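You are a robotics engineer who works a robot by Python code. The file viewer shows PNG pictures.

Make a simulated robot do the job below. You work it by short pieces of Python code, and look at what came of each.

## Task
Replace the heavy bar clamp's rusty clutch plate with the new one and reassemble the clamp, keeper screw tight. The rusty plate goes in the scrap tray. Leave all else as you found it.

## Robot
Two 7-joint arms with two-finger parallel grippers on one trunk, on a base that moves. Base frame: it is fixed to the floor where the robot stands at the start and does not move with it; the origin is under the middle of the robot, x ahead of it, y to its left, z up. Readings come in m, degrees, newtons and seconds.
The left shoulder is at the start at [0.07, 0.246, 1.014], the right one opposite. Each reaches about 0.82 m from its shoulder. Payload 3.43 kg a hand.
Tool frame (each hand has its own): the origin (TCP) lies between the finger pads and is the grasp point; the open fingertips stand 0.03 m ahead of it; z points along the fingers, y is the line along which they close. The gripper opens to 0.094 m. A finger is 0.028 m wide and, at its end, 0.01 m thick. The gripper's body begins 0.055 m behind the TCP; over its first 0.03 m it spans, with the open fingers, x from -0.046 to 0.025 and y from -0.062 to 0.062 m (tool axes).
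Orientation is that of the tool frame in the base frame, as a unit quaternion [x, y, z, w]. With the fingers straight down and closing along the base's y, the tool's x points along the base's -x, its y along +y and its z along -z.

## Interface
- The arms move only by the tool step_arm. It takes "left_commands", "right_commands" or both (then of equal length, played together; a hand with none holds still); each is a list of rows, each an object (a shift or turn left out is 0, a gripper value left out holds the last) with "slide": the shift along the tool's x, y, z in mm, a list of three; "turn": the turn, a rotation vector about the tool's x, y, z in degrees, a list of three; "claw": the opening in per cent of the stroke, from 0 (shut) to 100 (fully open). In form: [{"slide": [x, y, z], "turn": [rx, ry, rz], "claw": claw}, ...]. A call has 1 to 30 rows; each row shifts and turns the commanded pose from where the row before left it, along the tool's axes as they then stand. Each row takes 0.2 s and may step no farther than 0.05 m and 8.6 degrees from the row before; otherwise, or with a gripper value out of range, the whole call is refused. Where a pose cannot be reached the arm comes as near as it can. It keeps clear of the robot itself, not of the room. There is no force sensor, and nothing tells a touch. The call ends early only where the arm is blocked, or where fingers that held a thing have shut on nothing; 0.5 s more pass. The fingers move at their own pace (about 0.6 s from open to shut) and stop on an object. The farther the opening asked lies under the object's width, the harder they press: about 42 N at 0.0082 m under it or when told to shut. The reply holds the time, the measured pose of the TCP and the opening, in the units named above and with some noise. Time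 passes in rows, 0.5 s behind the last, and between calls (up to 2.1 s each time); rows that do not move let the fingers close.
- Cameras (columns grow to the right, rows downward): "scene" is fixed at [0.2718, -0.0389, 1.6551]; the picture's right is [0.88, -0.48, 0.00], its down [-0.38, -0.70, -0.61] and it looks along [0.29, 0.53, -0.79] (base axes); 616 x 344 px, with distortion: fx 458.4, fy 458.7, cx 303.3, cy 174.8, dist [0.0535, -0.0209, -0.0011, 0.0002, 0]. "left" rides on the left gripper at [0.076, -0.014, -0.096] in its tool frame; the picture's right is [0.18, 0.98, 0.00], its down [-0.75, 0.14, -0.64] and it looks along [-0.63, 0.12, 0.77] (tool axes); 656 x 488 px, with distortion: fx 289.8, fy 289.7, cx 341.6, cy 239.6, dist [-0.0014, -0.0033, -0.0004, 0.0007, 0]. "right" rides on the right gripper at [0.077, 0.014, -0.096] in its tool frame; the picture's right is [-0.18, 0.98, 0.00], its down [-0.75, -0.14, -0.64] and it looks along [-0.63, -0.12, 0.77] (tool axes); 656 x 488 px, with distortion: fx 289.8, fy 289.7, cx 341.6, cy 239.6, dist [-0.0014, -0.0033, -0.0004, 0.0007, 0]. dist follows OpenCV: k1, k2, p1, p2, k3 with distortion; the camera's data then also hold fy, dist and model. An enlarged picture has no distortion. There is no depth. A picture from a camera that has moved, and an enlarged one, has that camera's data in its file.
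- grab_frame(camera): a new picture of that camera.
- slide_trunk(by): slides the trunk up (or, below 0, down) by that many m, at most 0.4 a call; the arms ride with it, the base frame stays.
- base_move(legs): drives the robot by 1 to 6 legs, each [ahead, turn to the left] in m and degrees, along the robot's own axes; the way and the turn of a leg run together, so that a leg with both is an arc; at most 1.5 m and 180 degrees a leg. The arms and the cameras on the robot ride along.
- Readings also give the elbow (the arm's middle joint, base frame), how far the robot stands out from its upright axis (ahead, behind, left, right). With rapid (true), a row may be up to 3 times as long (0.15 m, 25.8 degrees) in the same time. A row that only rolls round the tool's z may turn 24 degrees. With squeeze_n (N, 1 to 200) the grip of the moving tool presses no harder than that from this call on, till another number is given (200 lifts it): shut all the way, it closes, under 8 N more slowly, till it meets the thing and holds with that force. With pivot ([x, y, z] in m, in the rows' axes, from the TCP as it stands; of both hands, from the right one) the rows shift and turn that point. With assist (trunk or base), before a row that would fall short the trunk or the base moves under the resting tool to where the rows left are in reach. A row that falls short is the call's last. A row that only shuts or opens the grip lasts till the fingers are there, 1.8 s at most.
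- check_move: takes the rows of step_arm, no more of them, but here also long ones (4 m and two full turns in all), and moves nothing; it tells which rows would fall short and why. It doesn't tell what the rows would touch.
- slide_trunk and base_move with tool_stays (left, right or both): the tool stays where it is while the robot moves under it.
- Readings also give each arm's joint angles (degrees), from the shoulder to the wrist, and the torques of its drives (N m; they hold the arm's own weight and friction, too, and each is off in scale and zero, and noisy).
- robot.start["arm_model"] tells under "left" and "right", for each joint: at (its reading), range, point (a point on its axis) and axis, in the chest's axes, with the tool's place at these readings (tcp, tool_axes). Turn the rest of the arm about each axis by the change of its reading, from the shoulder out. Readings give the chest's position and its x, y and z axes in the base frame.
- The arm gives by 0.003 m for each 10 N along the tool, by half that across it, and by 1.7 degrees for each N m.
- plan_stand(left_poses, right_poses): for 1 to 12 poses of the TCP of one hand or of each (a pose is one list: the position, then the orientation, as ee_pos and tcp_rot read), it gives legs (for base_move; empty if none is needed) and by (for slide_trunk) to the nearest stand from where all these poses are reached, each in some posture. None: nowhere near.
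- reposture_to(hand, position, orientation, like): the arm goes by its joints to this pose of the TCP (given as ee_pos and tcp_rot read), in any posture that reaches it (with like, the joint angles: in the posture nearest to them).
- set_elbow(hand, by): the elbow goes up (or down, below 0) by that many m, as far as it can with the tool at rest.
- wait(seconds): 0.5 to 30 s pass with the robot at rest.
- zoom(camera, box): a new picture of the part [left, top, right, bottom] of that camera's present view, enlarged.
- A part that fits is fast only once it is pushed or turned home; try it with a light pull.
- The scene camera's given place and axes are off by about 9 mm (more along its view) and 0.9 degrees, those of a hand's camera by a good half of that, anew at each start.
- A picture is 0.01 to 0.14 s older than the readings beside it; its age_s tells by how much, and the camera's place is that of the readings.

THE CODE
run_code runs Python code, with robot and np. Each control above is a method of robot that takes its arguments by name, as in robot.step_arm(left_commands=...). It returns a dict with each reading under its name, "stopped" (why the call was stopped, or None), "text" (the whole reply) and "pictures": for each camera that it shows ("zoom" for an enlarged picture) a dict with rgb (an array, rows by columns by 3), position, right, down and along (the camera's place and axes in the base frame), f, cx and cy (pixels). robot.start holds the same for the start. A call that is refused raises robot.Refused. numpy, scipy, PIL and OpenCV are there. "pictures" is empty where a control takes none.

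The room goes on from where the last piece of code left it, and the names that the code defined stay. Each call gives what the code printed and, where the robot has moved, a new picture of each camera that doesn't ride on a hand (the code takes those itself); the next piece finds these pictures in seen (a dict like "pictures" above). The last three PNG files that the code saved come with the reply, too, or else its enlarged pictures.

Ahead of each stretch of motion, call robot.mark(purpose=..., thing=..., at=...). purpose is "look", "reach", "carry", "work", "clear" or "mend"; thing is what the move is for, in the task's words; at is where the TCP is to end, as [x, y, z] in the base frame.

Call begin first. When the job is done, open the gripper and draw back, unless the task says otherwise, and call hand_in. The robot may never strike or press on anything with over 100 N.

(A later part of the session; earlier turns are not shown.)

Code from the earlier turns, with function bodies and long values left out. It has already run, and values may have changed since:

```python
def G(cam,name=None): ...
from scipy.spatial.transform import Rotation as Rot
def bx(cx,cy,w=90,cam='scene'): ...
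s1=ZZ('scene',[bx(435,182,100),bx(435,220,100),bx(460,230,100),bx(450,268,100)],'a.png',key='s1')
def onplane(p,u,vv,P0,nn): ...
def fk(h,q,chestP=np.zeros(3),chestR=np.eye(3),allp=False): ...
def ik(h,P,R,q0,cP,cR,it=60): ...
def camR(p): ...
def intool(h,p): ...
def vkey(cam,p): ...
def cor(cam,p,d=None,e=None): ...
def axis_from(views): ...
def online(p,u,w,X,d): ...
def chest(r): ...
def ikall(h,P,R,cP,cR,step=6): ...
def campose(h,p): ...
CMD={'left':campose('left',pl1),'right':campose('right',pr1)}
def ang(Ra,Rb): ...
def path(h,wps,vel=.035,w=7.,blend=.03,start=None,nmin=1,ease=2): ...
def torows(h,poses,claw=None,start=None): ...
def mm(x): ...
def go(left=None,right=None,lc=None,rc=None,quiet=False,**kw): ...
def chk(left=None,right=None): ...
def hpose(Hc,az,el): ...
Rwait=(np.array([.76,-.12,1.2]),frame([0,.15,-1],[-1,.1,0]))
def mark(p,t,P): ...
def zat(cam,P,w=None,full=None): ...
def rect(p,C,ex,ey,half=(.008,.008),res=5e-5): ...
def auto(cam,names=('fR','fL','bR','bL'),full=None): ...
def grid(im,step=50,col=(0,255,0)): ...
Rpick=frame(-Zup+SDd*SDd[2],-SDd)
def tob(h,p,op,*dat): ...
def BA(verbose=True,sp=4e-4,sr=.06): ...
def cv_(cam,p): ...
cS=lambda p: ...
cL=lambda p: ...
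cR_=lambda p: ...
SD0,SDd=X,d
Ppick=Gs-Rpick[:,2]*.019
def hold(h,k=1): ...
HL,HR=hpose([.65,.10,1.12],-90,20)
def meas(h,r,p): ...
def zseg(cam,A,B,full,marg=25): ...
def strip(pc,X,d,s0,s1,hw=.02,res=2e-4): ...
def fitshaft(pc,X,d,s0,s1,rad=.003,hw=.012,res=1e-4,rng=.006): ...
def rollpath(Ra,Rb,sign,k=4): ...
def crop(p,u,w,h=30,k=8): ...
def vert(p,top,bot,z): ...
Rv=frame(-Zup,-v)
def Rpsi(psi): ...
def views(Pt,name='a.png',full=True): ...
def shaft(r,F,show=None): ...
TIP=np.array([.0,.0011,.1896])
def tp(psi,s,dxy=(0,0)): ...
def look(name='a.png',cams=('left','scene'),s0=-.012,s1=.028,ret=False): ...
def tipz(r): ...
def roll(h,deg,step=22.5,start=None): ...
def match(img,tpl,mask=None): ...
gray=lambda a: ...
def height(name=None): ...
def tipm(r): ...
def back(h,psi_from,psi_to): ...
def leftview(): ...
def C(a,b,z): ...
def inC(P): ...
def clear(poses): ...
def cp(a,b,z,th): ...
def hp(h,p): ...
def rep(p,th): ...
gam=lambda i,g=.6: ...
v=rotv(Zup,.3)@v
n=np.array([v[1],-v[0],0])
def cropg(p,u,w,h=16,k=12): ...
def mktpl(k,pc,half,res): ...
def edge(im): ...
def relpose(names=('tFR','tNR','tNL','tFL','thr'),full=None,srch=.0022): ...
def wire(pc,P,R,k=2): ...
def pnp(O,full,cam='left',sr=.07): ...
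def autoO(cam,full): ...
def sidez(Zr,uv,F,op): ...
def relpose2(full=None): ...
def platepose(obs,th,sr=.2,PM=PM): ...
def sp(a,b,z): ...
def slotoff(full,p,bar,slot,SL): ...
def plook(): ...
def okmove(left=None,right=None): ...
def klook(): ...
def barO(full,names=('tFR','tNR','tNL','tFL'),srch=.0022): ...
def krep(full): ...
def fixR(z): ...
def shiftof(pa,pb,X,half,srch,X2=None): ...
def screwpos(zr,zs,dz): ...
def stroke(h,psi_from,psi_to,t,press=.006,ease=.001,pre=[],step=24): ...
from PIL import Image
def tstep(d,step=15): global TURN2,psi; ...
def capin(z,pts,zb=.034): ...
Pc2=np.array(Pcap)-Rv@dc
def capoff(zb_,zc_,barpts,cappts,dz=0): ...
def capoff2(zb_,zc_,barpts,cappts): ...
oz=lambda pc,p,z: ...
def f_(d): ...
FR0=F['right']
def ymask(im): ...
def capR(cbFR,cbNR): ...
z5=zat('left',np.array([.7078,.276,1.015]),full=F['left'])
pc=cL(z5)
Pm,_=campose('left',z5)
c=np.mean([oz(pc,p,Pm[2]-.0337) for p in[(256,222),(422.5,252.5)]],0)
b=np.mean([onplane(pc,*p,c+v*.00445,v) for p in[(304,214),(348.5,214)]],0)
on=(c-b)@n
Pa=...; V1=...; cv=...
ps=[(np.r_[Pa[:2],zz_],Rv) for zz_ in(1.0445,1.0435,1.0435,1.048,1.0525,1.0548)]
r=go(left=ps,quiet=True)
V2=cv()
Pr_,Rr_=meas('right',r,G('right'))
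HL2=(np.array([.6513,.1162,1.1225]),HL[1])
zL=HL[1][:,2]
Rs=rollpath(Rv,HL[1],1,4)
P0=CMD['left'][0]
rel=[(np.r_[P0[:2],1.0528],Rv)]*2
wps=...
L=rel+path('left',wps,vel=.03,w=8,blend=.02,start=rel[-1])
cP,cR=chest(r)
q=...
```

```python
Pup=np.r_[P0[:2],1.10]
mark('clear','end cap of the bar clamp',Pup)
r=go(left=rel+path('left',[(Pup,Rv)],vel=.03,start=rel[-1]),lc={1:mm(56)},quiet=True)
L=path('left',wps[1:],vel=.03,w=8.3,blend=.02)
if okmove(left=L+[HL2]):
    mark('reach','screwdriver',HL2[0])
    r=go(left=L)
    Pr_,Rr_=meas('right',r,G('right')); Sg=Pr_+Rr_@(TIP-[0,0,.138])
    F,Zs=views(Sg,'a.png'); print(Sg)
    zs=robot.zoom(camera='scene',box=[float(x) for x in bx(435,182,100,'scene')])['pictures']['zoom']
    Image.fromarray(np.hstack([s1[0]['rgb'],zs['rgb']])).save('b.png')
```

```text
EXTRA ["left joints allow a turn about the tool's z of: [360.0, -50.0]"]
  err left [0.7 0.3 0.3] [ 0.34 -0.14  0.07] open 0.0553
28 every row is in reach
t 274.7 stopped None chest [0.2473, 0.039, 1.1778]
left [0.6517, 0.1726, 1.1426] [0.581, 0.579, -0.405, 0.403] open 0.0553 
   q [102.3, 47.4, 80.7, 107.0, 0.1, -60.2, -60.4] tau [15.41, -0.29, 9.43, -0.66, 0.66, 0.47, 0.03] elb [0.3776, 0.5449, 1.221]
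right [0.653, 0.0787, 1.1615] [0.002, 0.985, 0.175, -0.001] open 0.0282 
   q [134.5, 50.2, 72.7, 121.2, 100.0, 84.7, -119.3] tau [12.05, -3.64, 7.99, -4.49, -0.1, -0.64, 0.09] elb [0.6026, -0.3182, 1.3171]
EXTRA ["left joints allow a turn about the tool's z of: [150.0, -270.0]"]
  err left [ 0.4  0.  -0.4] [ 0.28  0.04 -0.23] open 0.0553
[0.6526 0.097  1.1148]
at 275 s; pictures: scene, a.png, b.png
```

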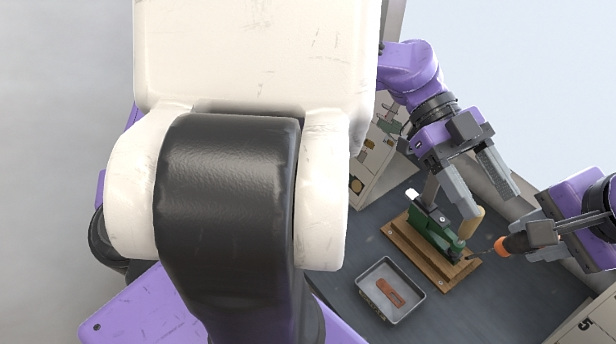

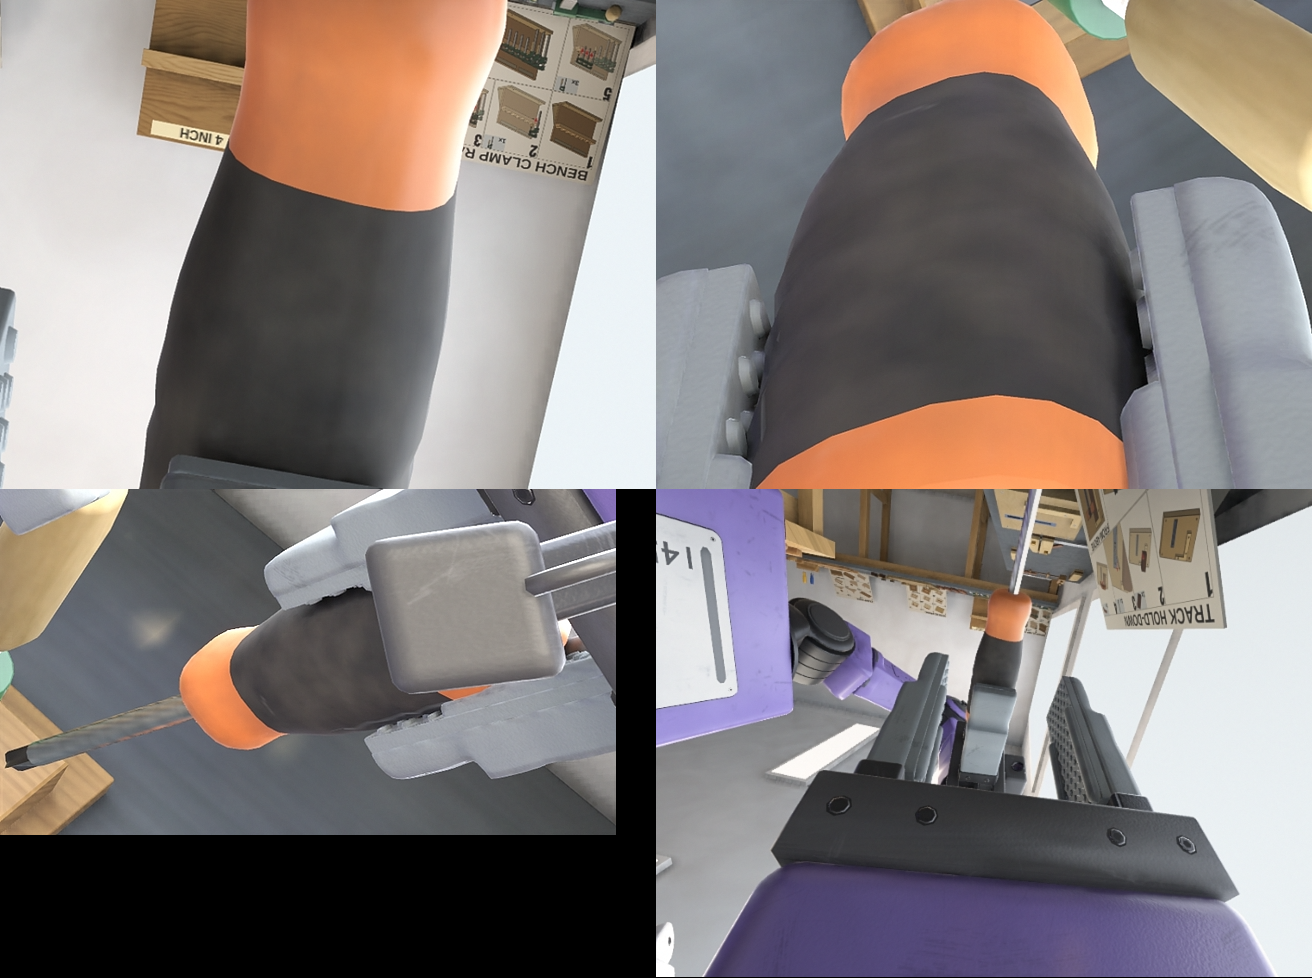

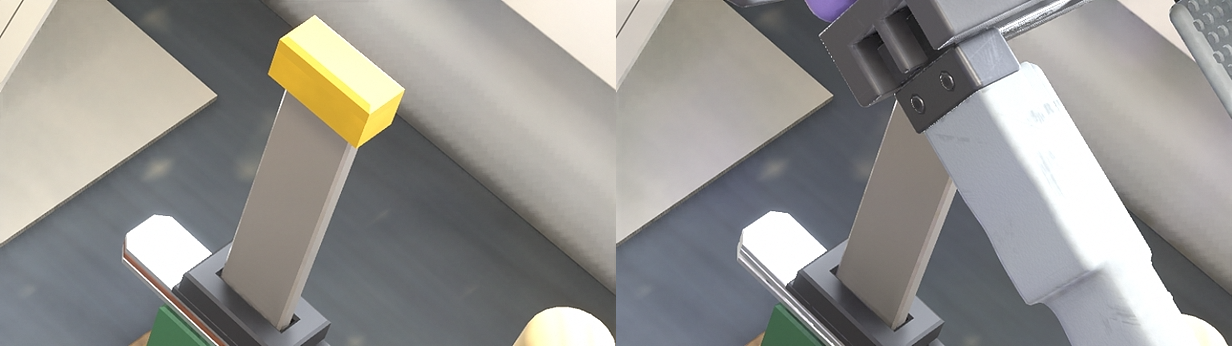

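```python
pc=cL(Zs['left']); Pm,Rm_=campose('left',Zs['left'])
E=np.array([onplane(pc,*p,Sg,zL) for p in[(230,147),(458,190),(170,330),(439,378)]])
print((E-Pm)@Rm_); yo=((E-Pm)@Rm_)[:,1].mean(); print(yo, (Sg-Pm)@Rm_)
Pg=HL2[0]+HL[1][:,1]*np.clip(yo,-.002,.002)*.7
L=path('left',[(Pg,HL[1])],vel=.02); L+=[L[-1]]
r=go(left=L,lc={len(L)-1:0})
F,Zs=views(Sg,'a.png')
```

```text
[[ 0.0087 -0.0122  0.08  ]
 [ 0.0089  0.0127  0.0799]
 [-0.0136 -0.0154  0.0799]
 [-0.0135  0.0162  0.0799]]
0.00031574174657301264 [0.0001 0.0002 0.0799]
t 276.8 stopped None chest [0.2472, 0.039, 1.1778]
left [0.6514, 0.1174, 1.1218] [0.58, 0.581, -0.405, 0.404] open 0.0311 
   q [100.8, 40.2, 79.5, 108.2, -3.9, -49.6, -63.0] tau [15.47, 0.01, 9.4, -0.52, 0.58, 0.33, 0.07] elb [0.4043, 0.5265, 1.2183]
right [0.6529, 0.0787, 1.1614] [0.002, 0.985, 0.175, -0.001] open 0.0282 
   q [134.5, 50.2, 72.7, 121.2, 100.0, 84.7, -119.2] tau [11.99, -3.89, 8.14, -4.77, -0.14, -0.69, 0.07] elb [0.6026, -0.3182, 1.3171]
EXTRA ["left joints allow a turn about the tool's z of: [160.0, -280.0]"]
  err left [-0.1  1.2 -0.7] [0.26 0.11 0.02] open 0.0311
at 277 s; pictures: scene, a.png
```

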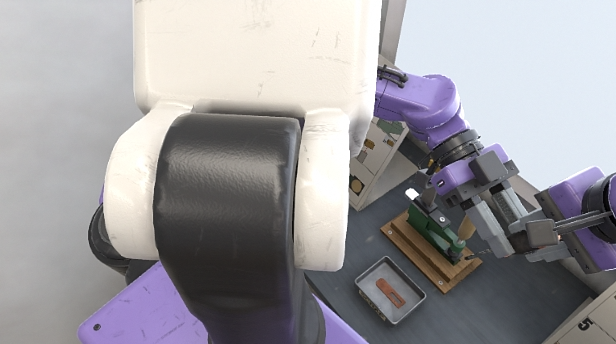

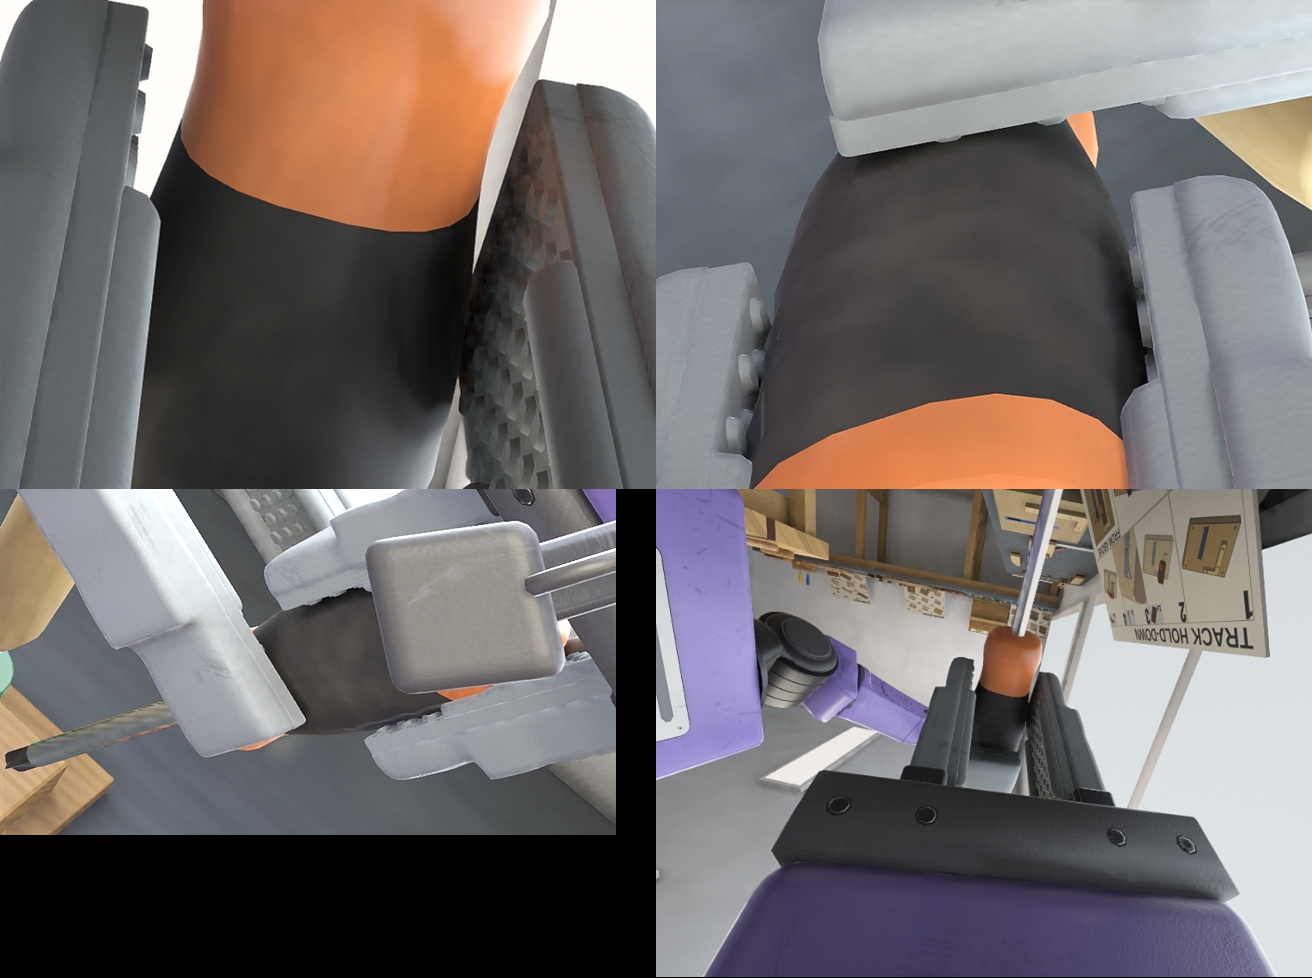

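```python
P0,R0=CMD['right']
Rr=[(P0,R0)]+path('right',[(P0-.085*R0[:,2],R0),Rwait],vel=.035,blend=.015)
if okmove(right=Rr):
    mark('clear','screwdriver',Rwait[0])
    r=go(right=Rr,rc={0:mm(58)})
    F,Zs=views(Sg,'a.png')
```

```text
12 every row is in reach
t 280.0 stopped None chest [0.2472, 0.0389, 1.1778]
left [0.6514, 0.1175, 1.1216] [0.58, 0.581, -0.405, 0.404] open 0.0311 
   q [100.8, 40.2, 79.5, 108.2, -3.9, -49.7, -63.0] tau [15.54, -0.61, 10.12, -0.65, 0.75, 0.46, 0.05] elb [0.4043, 0.5265, 1.2183]
right [0.7597, -0.118, 1.1995] [0.05, 0.996, 0.076, -0.006] open 0.0574 
   q [149.4, 66.8, 55.8, 105.7, 79.8, 121.5, -161.0] tau [11.72, -10.15, 8.04, -3.14, -0.15, -0.28, 0.1] elb [0.551, -0.3902, 1.288]
EXTRA ["right joints allow a turn about the tool's z of: [330.0, -10.0]"]
  err right [-0.3  2.  -0.5] [ 0.21  0.26 -0.08] open 0.0574
at 280 s; pictures: scene, a.png
```

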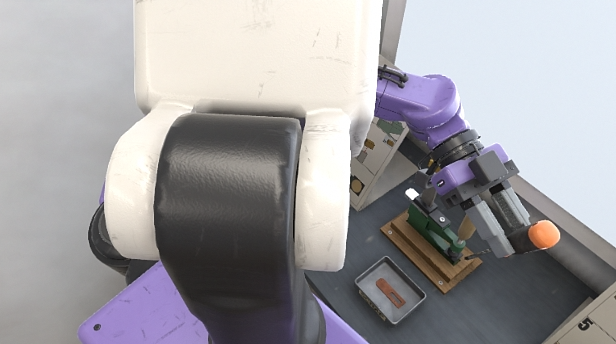

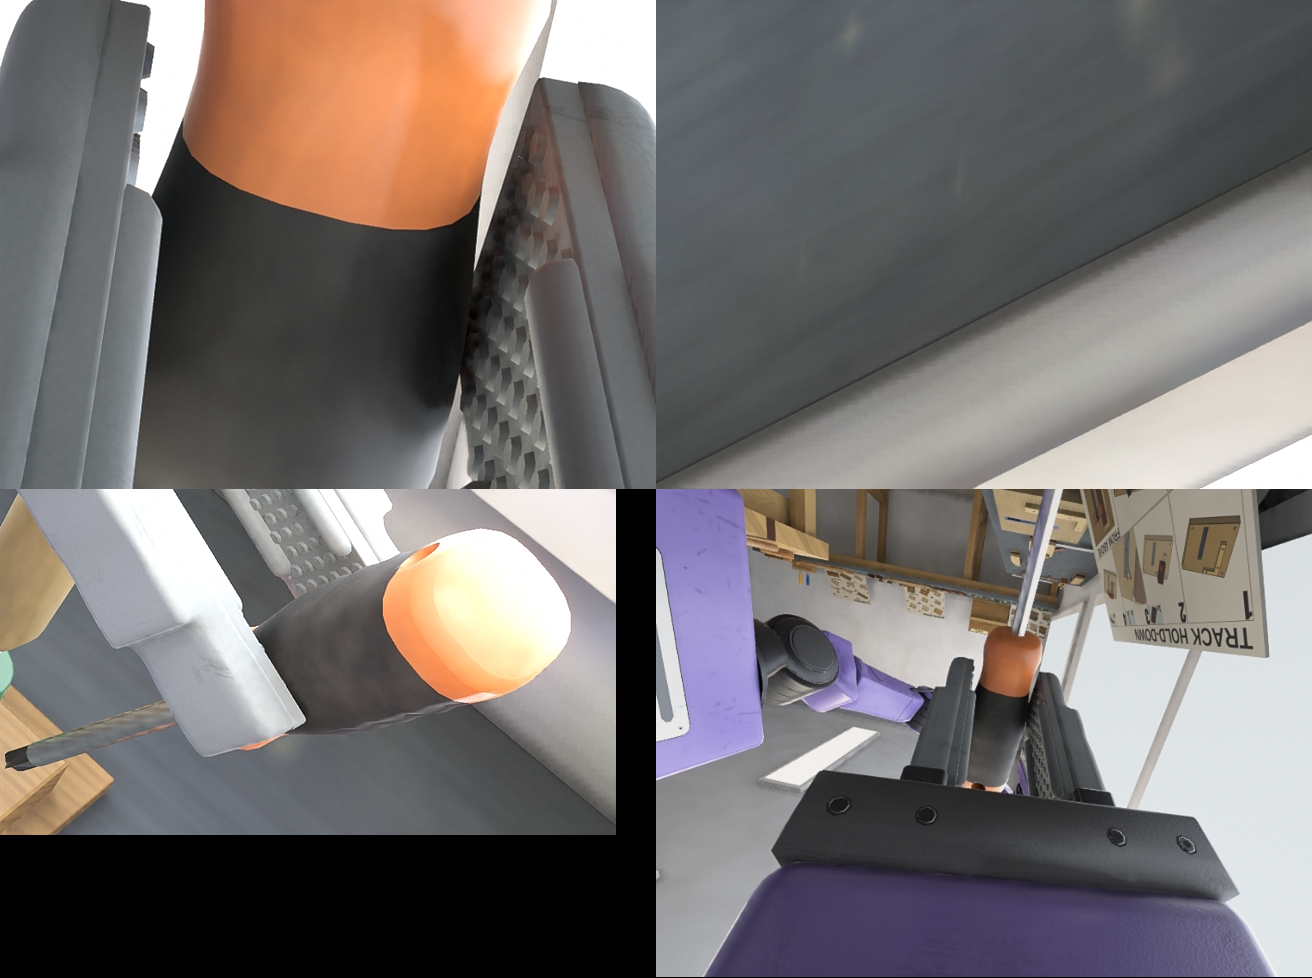

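```python
Pm,Rm_=meas('left',r,F['left'])
tipW=Pr_+Rr_@TIP; print('tip in left',(tipW-Pm)@Rm_,'grip pt',(Sg-Pm)@Rm_)
print('orig tip in left',(np.array(SD0)-Ppick)@Rpick,(np.array(SD0)+.138*np.array(SDd)-Ppick)@Rpick)
def mixR(a,b,s): return a@Rot.from_rotvec(Rot.from_matrix(a.T@b).as_rotvec()*s).as_matrix()
wp=[((.67,.08,1.06),mixR(Rpick,HL[1],.3)),(Ppick+[-.01,-.005,.14],Rpick),(Ppick+[0,0,.012],Rpick)]
L=path('left',wp,vel=.03,w=7,blend=.03)
print(clear(L)); okmove(left=L+[(Ppick,Rpick)])
cP,cR=chest(r); q=np.array(r['left_joint angles'])
def segd(p,a,b):
    s=np.clip((p-a)@(b-a)/((b-a)@(b-a)),0,1); return np.linalg.norm(p-a-s*(b-a))
for i,(P,R) in enumerate(L+[(Ppick,Rpick)]):
    q,ok=ik('left',P,R,q,cP,cR); pts=fk('left',q,cP,cR,True)[2]
    if i%3==0 or i==len(L): print(i,np.round(q),ok,pts[3],round(segd(np.array([.706,.288,1.037]),pts[4],pts[5]),3),round(segd(np.array([.72,.196,1.013]),pts[4],pts[5]),3))
pts=fk('left',[103.0,-15.4,47.7,75.1,-49.5,-60.3,104.8],cP,cR,True)[2]; print('orig',pts[3],round(segd(np.array([.706,.288,1.037]),pts[4],pts[5]),3),round(segd(np.array([.72,.196,1.013]),pts[4],pts[5]),3))
```

```text
tip in left [0.1372 0.0013 0.0215] grip pt [-0.0008  0.0013  0.0214]
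orig tip in left [ 0.138  -0.0001  0.0192] [-0.    -0.     0.019]
{'bar': (0.0698, 'cam', 0), 'handle': (0.0211, 'wrist', 24), 'board': (0.1144, 'wrist', 0)}
26 every row is in reach
0 [102.  40.  79. 109.  -5. -47. -62.] True [0.4078 0.5255 1.2215] 0.162 0.213
3 [114.  39.  68. 115. -12. -31. -46.] True [0.4011 0.5169 1.2676] 0.181 0.222
6 [132.  29.  54. 119. -13. -17. -27.] True [0.3975 0.4714 1.3434] 0.207 0.233
9 [147.  12.  46. 119.  -3. -13.  -9.] True [0.3882 0.3883 1.4078] 0.233 0.243
12 [157.  -5.  42. 114.   9. -19.  11.] True [0.3764 0.2949 1.433 ] 0.254 0.247
15 [161. -21.  39. 105.  20. -33.  31.] True [0.3785 0.2147 1.419 ] 0.262 0.238
18 [145. -23.  40.  91.  -2. -49.  72.] True [0.4375 0.2234 1.3758] 0.254 0.208
21 [125. -23.  40.  82. -21. -53.  90.] True [0.4918 0.2415 1.3068] 0.215 0.151
24 [113. -23.  38.  77. -32. -51.  94.] True [0.5121 0.2489 1.2588] 0.185 0.121
25 [111. -23.  38.  75. -34. -51.  95.] True [0.5151 0.25   1.2484] 0.18 0.116
orig [0.5241 0.2865 1.2199] 0.16 0.109
at 280 s; pictures: scene
```

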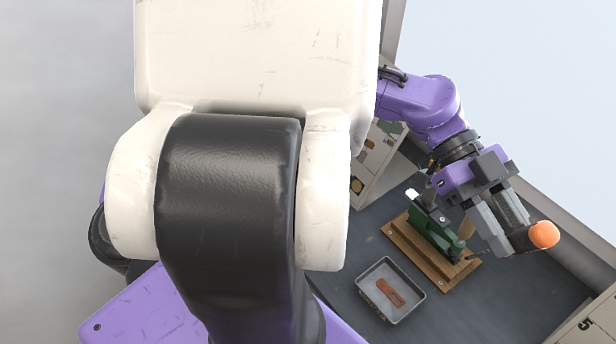

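```python
Pl=Ppick+[0,0,.0023]
res=[]
for via,fr in[((.67,.08,1.06),.3),((.67,.06,1.03),.4),((.68,.05,1.02),.5),((.70,.06,1.04),.5),((.70,.07,1.04),.35),((.72,.06,1.05),.5)]:
    wp=[(via,mixR(Rpick,HL[1],fr)),(Pl+[-.005,-.008,.10],Rpick),(Pl+[0,0,.010],Rpick)]
    L=path('left',wp,vel=.03,w=7,blend=.03); q=np.array(r['left_joint angles']); Q=[];E=[]
    for P,R in L+[(Pl,Rpick)]:
        q,ok=ik('left',P,R,q,cP,cR); Q.append(q); E.append(fk('left',q,cP,cR,True)[2][3])
    Q=np.array(Q);E=np.array(E); print(via,fr,len(L),'minq2',Q[:,1].min().round(),'maxq1',Q[:,0].max().round(),'end',Q[-1].round(),'elb ymin',E[:,1].min().round(3),clear(L[:-6]),clear(L[-6:])['handle']); res.append(L)
```

```text
(0.67, 0.08, 1.06) 0.3 24 minq2 -23.0 maxq1 160.0 end [111. -23.  38.  76. -34. -51.  95.] elb ymin 0.213 {'bar': (0.0698, 'cam', 0), 'handle': (0.0551, 'body', 17), 'board': (0.1144, 'wrist', 0)} (0.0211, 'wrist', 5)
(0.67, 0.06, 1.03) 0.4 23 minq2 -23.0 maxq1 155.0 end [111. -23.  38.  76. -34. -51.  95.] elb ymin 0.213 {'bar': (0.0695, 'cam', 0), 'handle': (0.0548, 'body', 16), 'board': (0.1139, 'wrist', 0)} (0.0211, 'wrist', 5)
(0.68, 0.05, 1.02) 0.5 23 minq2 -23.0 maxq1 151.0 end [111. -23.  38.  76. -34. -51.  95.] elb ymin 0.218 {'bar': (0.0688, 'cam', 0), 'handle': (0.0538, 'body', 16), 'board': (0.1132, 'wrist', 0)} (0.0211, 'wrist', 5)
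(0.7, 0.06, 1.04) 0.5 23 minq2 -23.0 maxq1 150.0 end [111. -23.  38.  76. -34. -51.  95.] elb ymin 0.219 {'bar': (0.0684, 'cam', 0), 'handle': (0.0493, 'body', 16), 'board': (0.1132, 'wrist', 0)} (0.0211, 'wrist', 5)
(0.7, 0.07, 1.04) 0.35 23 minq2 -23.0 maxq1 154.0 end [111. -23.  38.  76. -34. -51.  95.] elb ymin 0.215 {'bar': (0.069, 'cam', 0), 'handle': (0.0495, 'body', 16), 'board': (0.1137, 'wrist', 0)} (0.0211, 'wrist', 5)
(0.72, 0.06, 1.05) 0.5 23 minq2 -23.0 maxq1 149.0 end [111. -23.  38.  76. -34. -51.  95.] elb ymin 0.22 {'bar': (0.068, 'cam', 0), 'handle': (0.0482, 'body', 16), 'board': (0.113, 'wrist', 0)} (0.0211, 'wrist', 5)
at 280 s; pictures: none, as the robot has not moved
```

```python
Pl=Ppick+[0,-.003,.0023]
wp=[((.70,.06,1.04),mixR(Rpick,HL[1],.5)),(Pl+[-.004,-.006,.10],Rpick),(Pl+[0,0,.010],Rpick)]
L=path('left',wp,vel=.03,w=7,blend=.03)
if okmove(left=L+[(Pl-[0,0,.002],Rpick)]):
    mark('carry','screwdriver',Pl)
    r=go(left=L)
    F,Zs=views(np.array(SD0),'a.png'); Image.fromarray(F['right']['rgb']).save('b.png')
```

```text
24 every row is in reach
t 285.8 stopped None chest [0.2481, 0.0391, 1.18]
left [0.7074, 0.081, 0.8462] [-0.245, 0.969, 0.011, 0.034] open 0.0311 
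   q [105.0, -15.7, 47.7, 75.9, -47.4, -60.5, 104.3] tau [15.61, 2.09, 6.09, -3.49, -0.01, -0.01, 0.0] elb [0.5238, 0.2853, 1.233]
right [0.76, -0.1184, 1.1992] [0.049, 0.996, 0.075, -0.004] open 0.0574 
   q [150.1, 66.6, 54.7, 105.8, 80.3, 120.9, -160.8] tau [11.26, -10.11, 8.32, -3.1, -0.08, -0.35, 0.11] elb [0.5503, -0.3906, 1.2892]
EXTRA ["left joints allow a turn about the tool's z of: [290.0, -50.0]"]
  err left [ 0.9  2.2 -1.3] [ 0.18  0.22 -0.02] open 0.0311
at 286 s; pictures: scene, a.png, b.png
```

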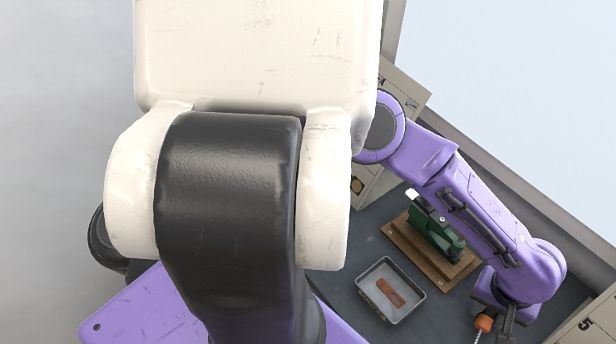

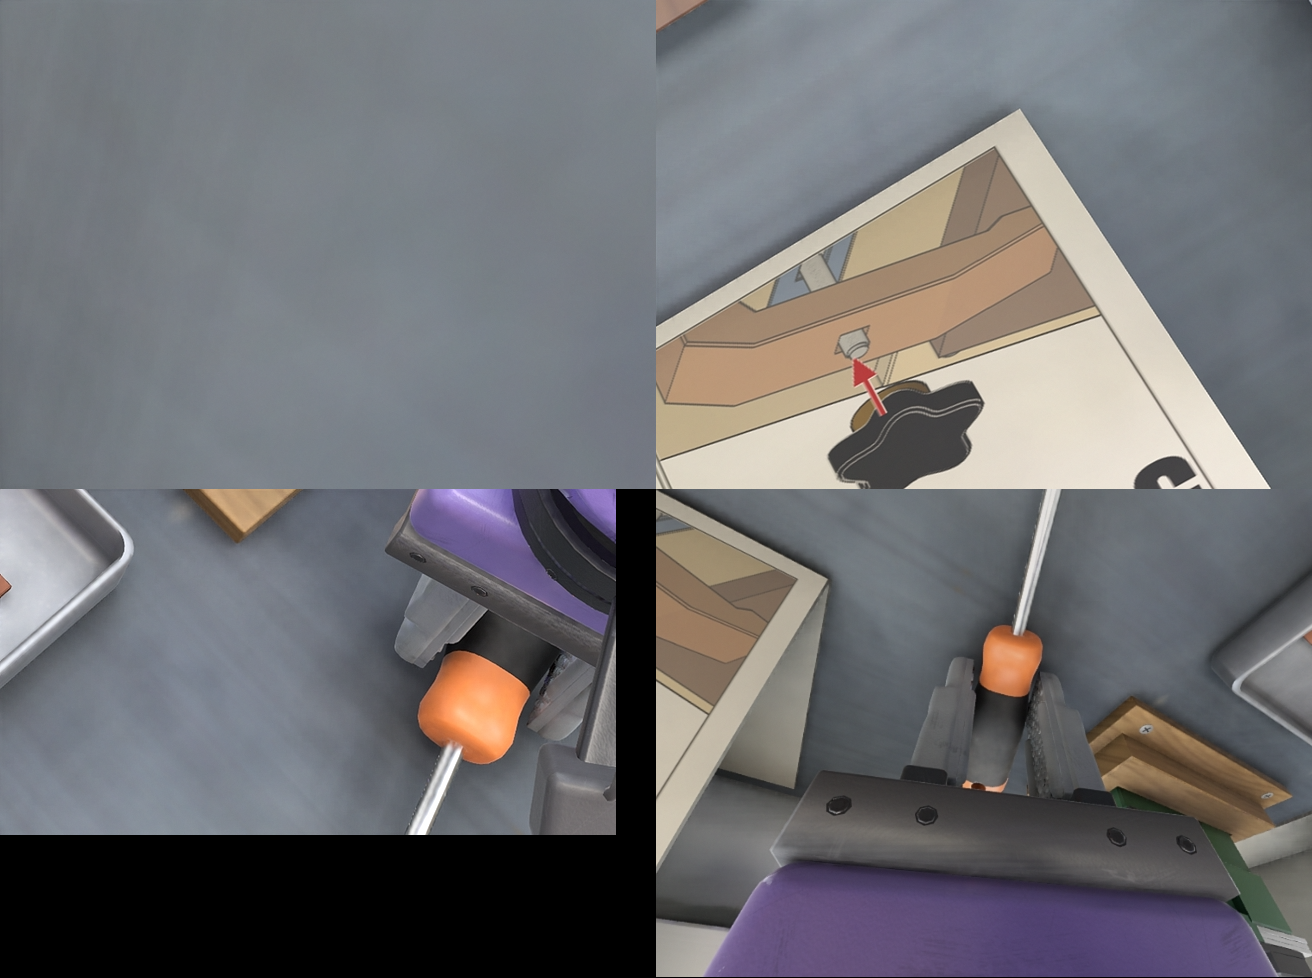

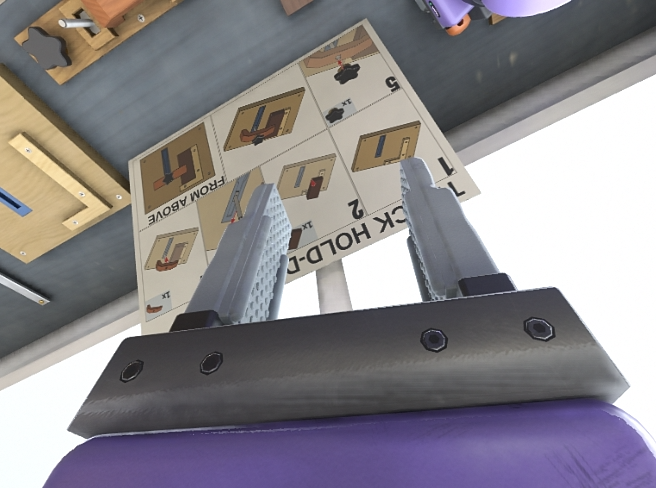

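```python
r=go(left=[(np.r_[Pl[:2],zz_],Rpick) for zz_ in(.8445,.8405,.8378,.8362)],quiet=True)
print(r['left_ee_pos'],r['left_joint torques'])
F=G('left','a.png'); print(campose('left',F)[0])
```

```text
EXTRA ["left joints allow a turn about the tool's z of: [290.0, -70.0]"]
  err left [0.3 1.2 0. ] [ 0.18  0.22 -0.02] open 0.0311
[0.7068, 0.08, 0.8362] [14.2, 1.95, 5.75, -2.59, -0.17, -0.04, 0.03]
[0.7073 0.0791 0.8367]
at 287 s; pictures: scene, a.png
```

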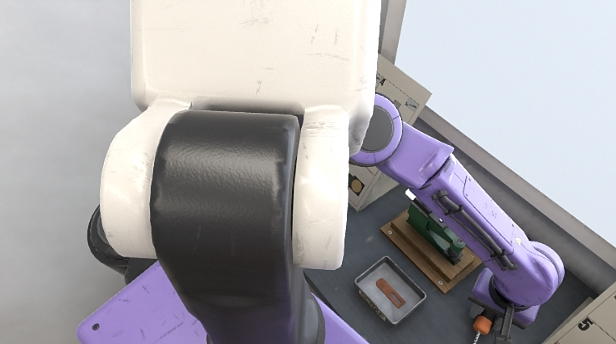

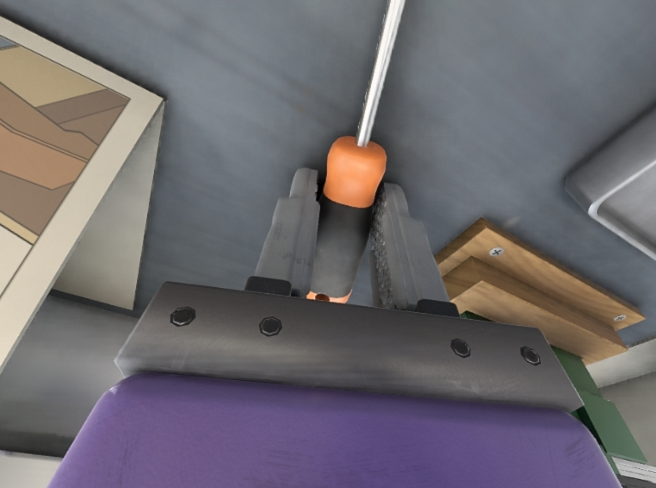

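```python
Pend=np.array([.62,.10,1.14])
mark('clear','screwdriver',Pend)
r=go(left=hold('left',1),lc=mm(52),quiet=True)
F1=G('left'); F2=G('left'); Image.fromarray(np.hstack([F1['rgb'],F2['rgb']])).save('a.png')
P0=CMD['left'][0]
L=path('left',[(P0+[-.005,-.004,.11],Rpick),(Pend,Rpick)],vel=.035,blend=.04)
print(clear(L[3:])); okmove(left=L)
```

```text
EXTRA ["left joints allow a turn about the tool's z of: [290.0, -70.0]"]
  err left [ 0.3  0.9 -1.6] [ 0.18  0.22 -0.02] open 0.0521
{'bar': (0.1313, 'wrist', 0), 'handle': (0.0526, 'body', 0), 'board': (0.2612, 'wrist', 0)}
12 every row is in reach
at 288 s; pictures: scene, a.png
```

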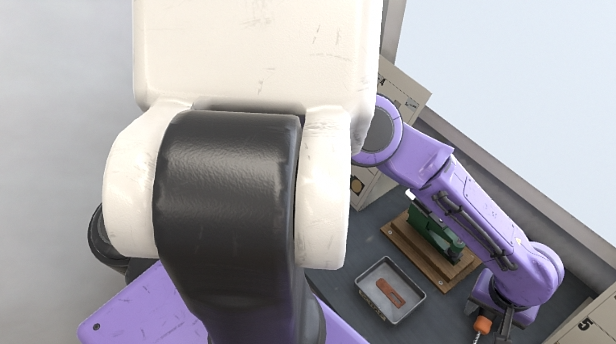

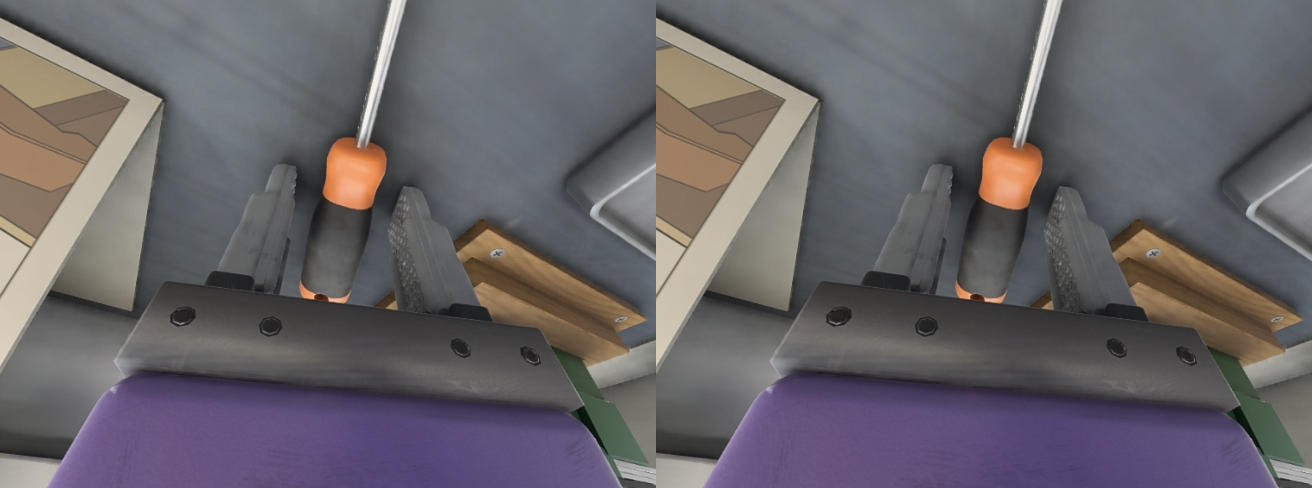

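```python
Pend=np.array([.645,.08,1.13])
L=path('left',[(P0+[-.005,-.004,.11],Rpick),(Pend,Rpick)],vel=.035,blend=.04)
if okmove(left=L):
    mark('clear','screwdriver',Pend)
    r=go(left=L,lc={7:100})
    FS=G('scene'); FL=G('left'); FRr=G('right')
    Image.fromarray(np.hstack([robot.start['pictures']['scene']['rgb'],FS['rgb']])).save('a.png')
    zs=robot.zoom(camera='scene',box=[float(x) for x in bx(435,182,100,'scene')])['pictures']['zoom']
    z6=robot.zoom(camera='scene',box=[float(x) for x in bx(440,228,110,'scene')])['pictures']['zoom']
    z7=robot.zoom(camera='scene',box=[float(x) for x in bx(440,285,200,'scene')])['pictures']['zoom']
    c_=lambda p:p['rgb'][:344,:616]
    Image.fromarray(np.vstack([np.hstack([c_(s1[0]),c_(zs)]),np.hstack([c_(z6),c_(z7)])])).save('b.png')
    Image.fromarray(np.hstack([FL['rgb'],FRr['rgb']])).save('c.png')
```

```text
11 every row is in reach
t 290.4 stopped None chest [0.2475, 0.0404, 1.1792]
left [0.6462, 0.0803, 1.1298] [-0.245, 0.969, 0.012, 0.034] open 0.094 
   q [136.3, 1.3, 70.0, 92.2, -20.2, -90.2, 113.7] tau [12.34, 5.05, 6.09, -5.12, 0.04, -0.08, 0.0] elb [0.4426, 0.3374, 1.3812]
right [0.7599, -0.1184, 1.1991] [0.049, 0.996, 0.075, -0.004] open 0.0574 
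   q [150.2, 66.6, 54.7, 105.8, 80.2, 121.0, -160.9] tau [11.31, -9.56, 8.24, -2.93, -0.11, -0.36, 0.13] elb [0.5495, -0.3874, 1.2892]
EXTRA ["left joints allow a turn about the tool's z of: [340.0, -90.0]"]
  err left [ 1.2  0.3 -0.2] [ 0.29  0.25 -0.02] open 0.094
at 290 s; pictures: scene, a.png, b.png, c.png
```

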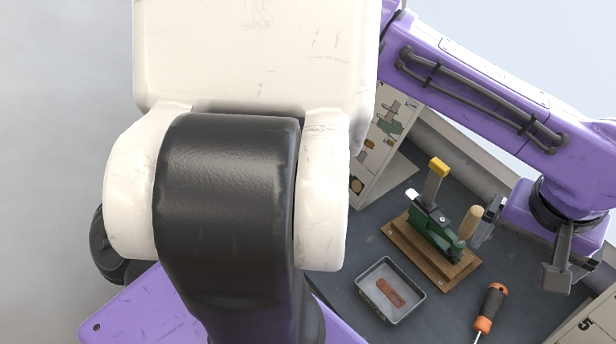

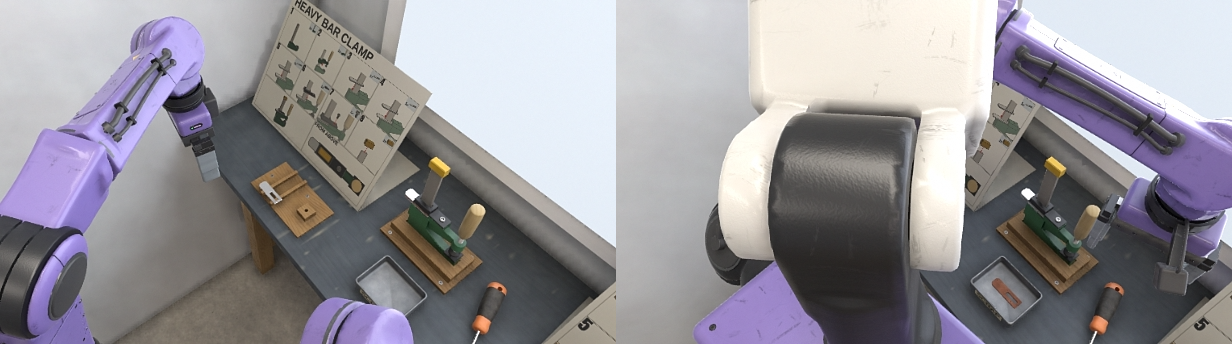

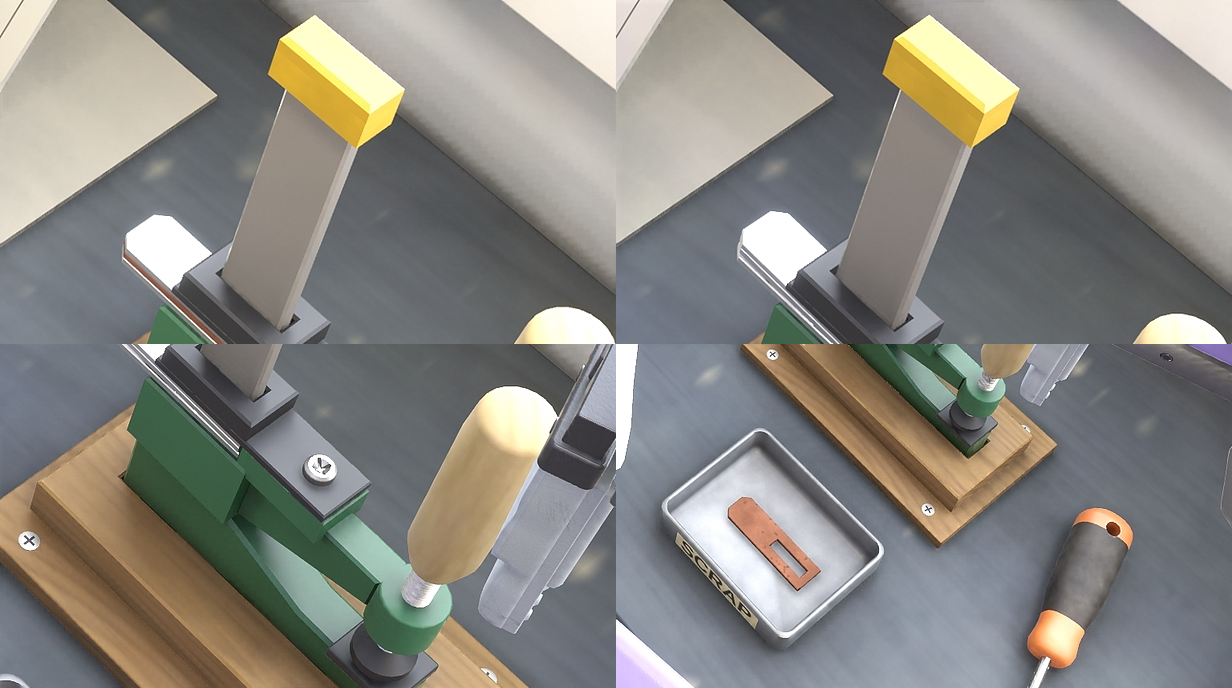

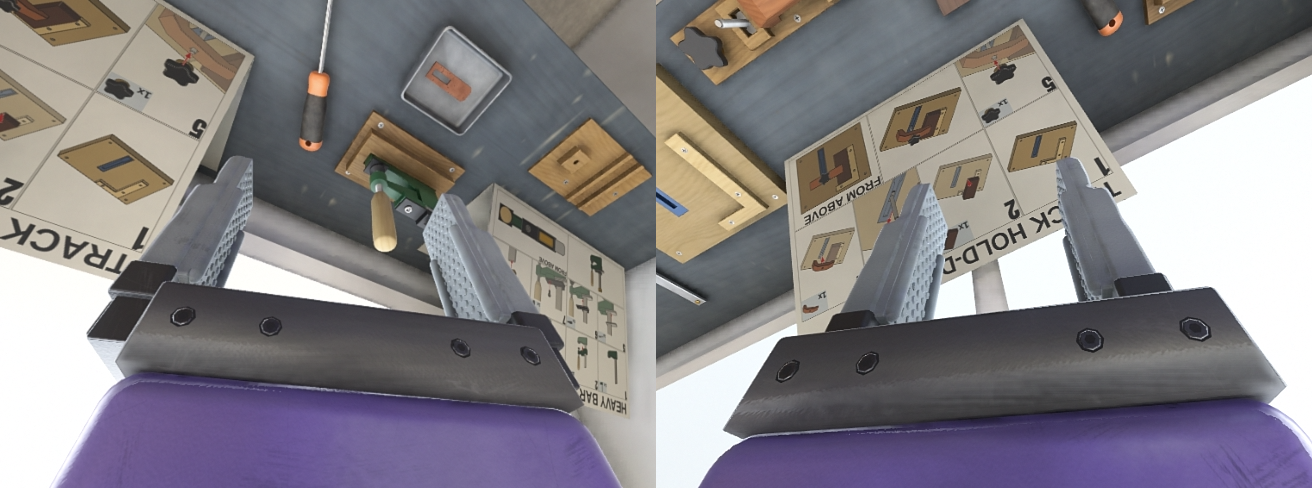

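Request:
hand_in()

```text
Handed in.
```

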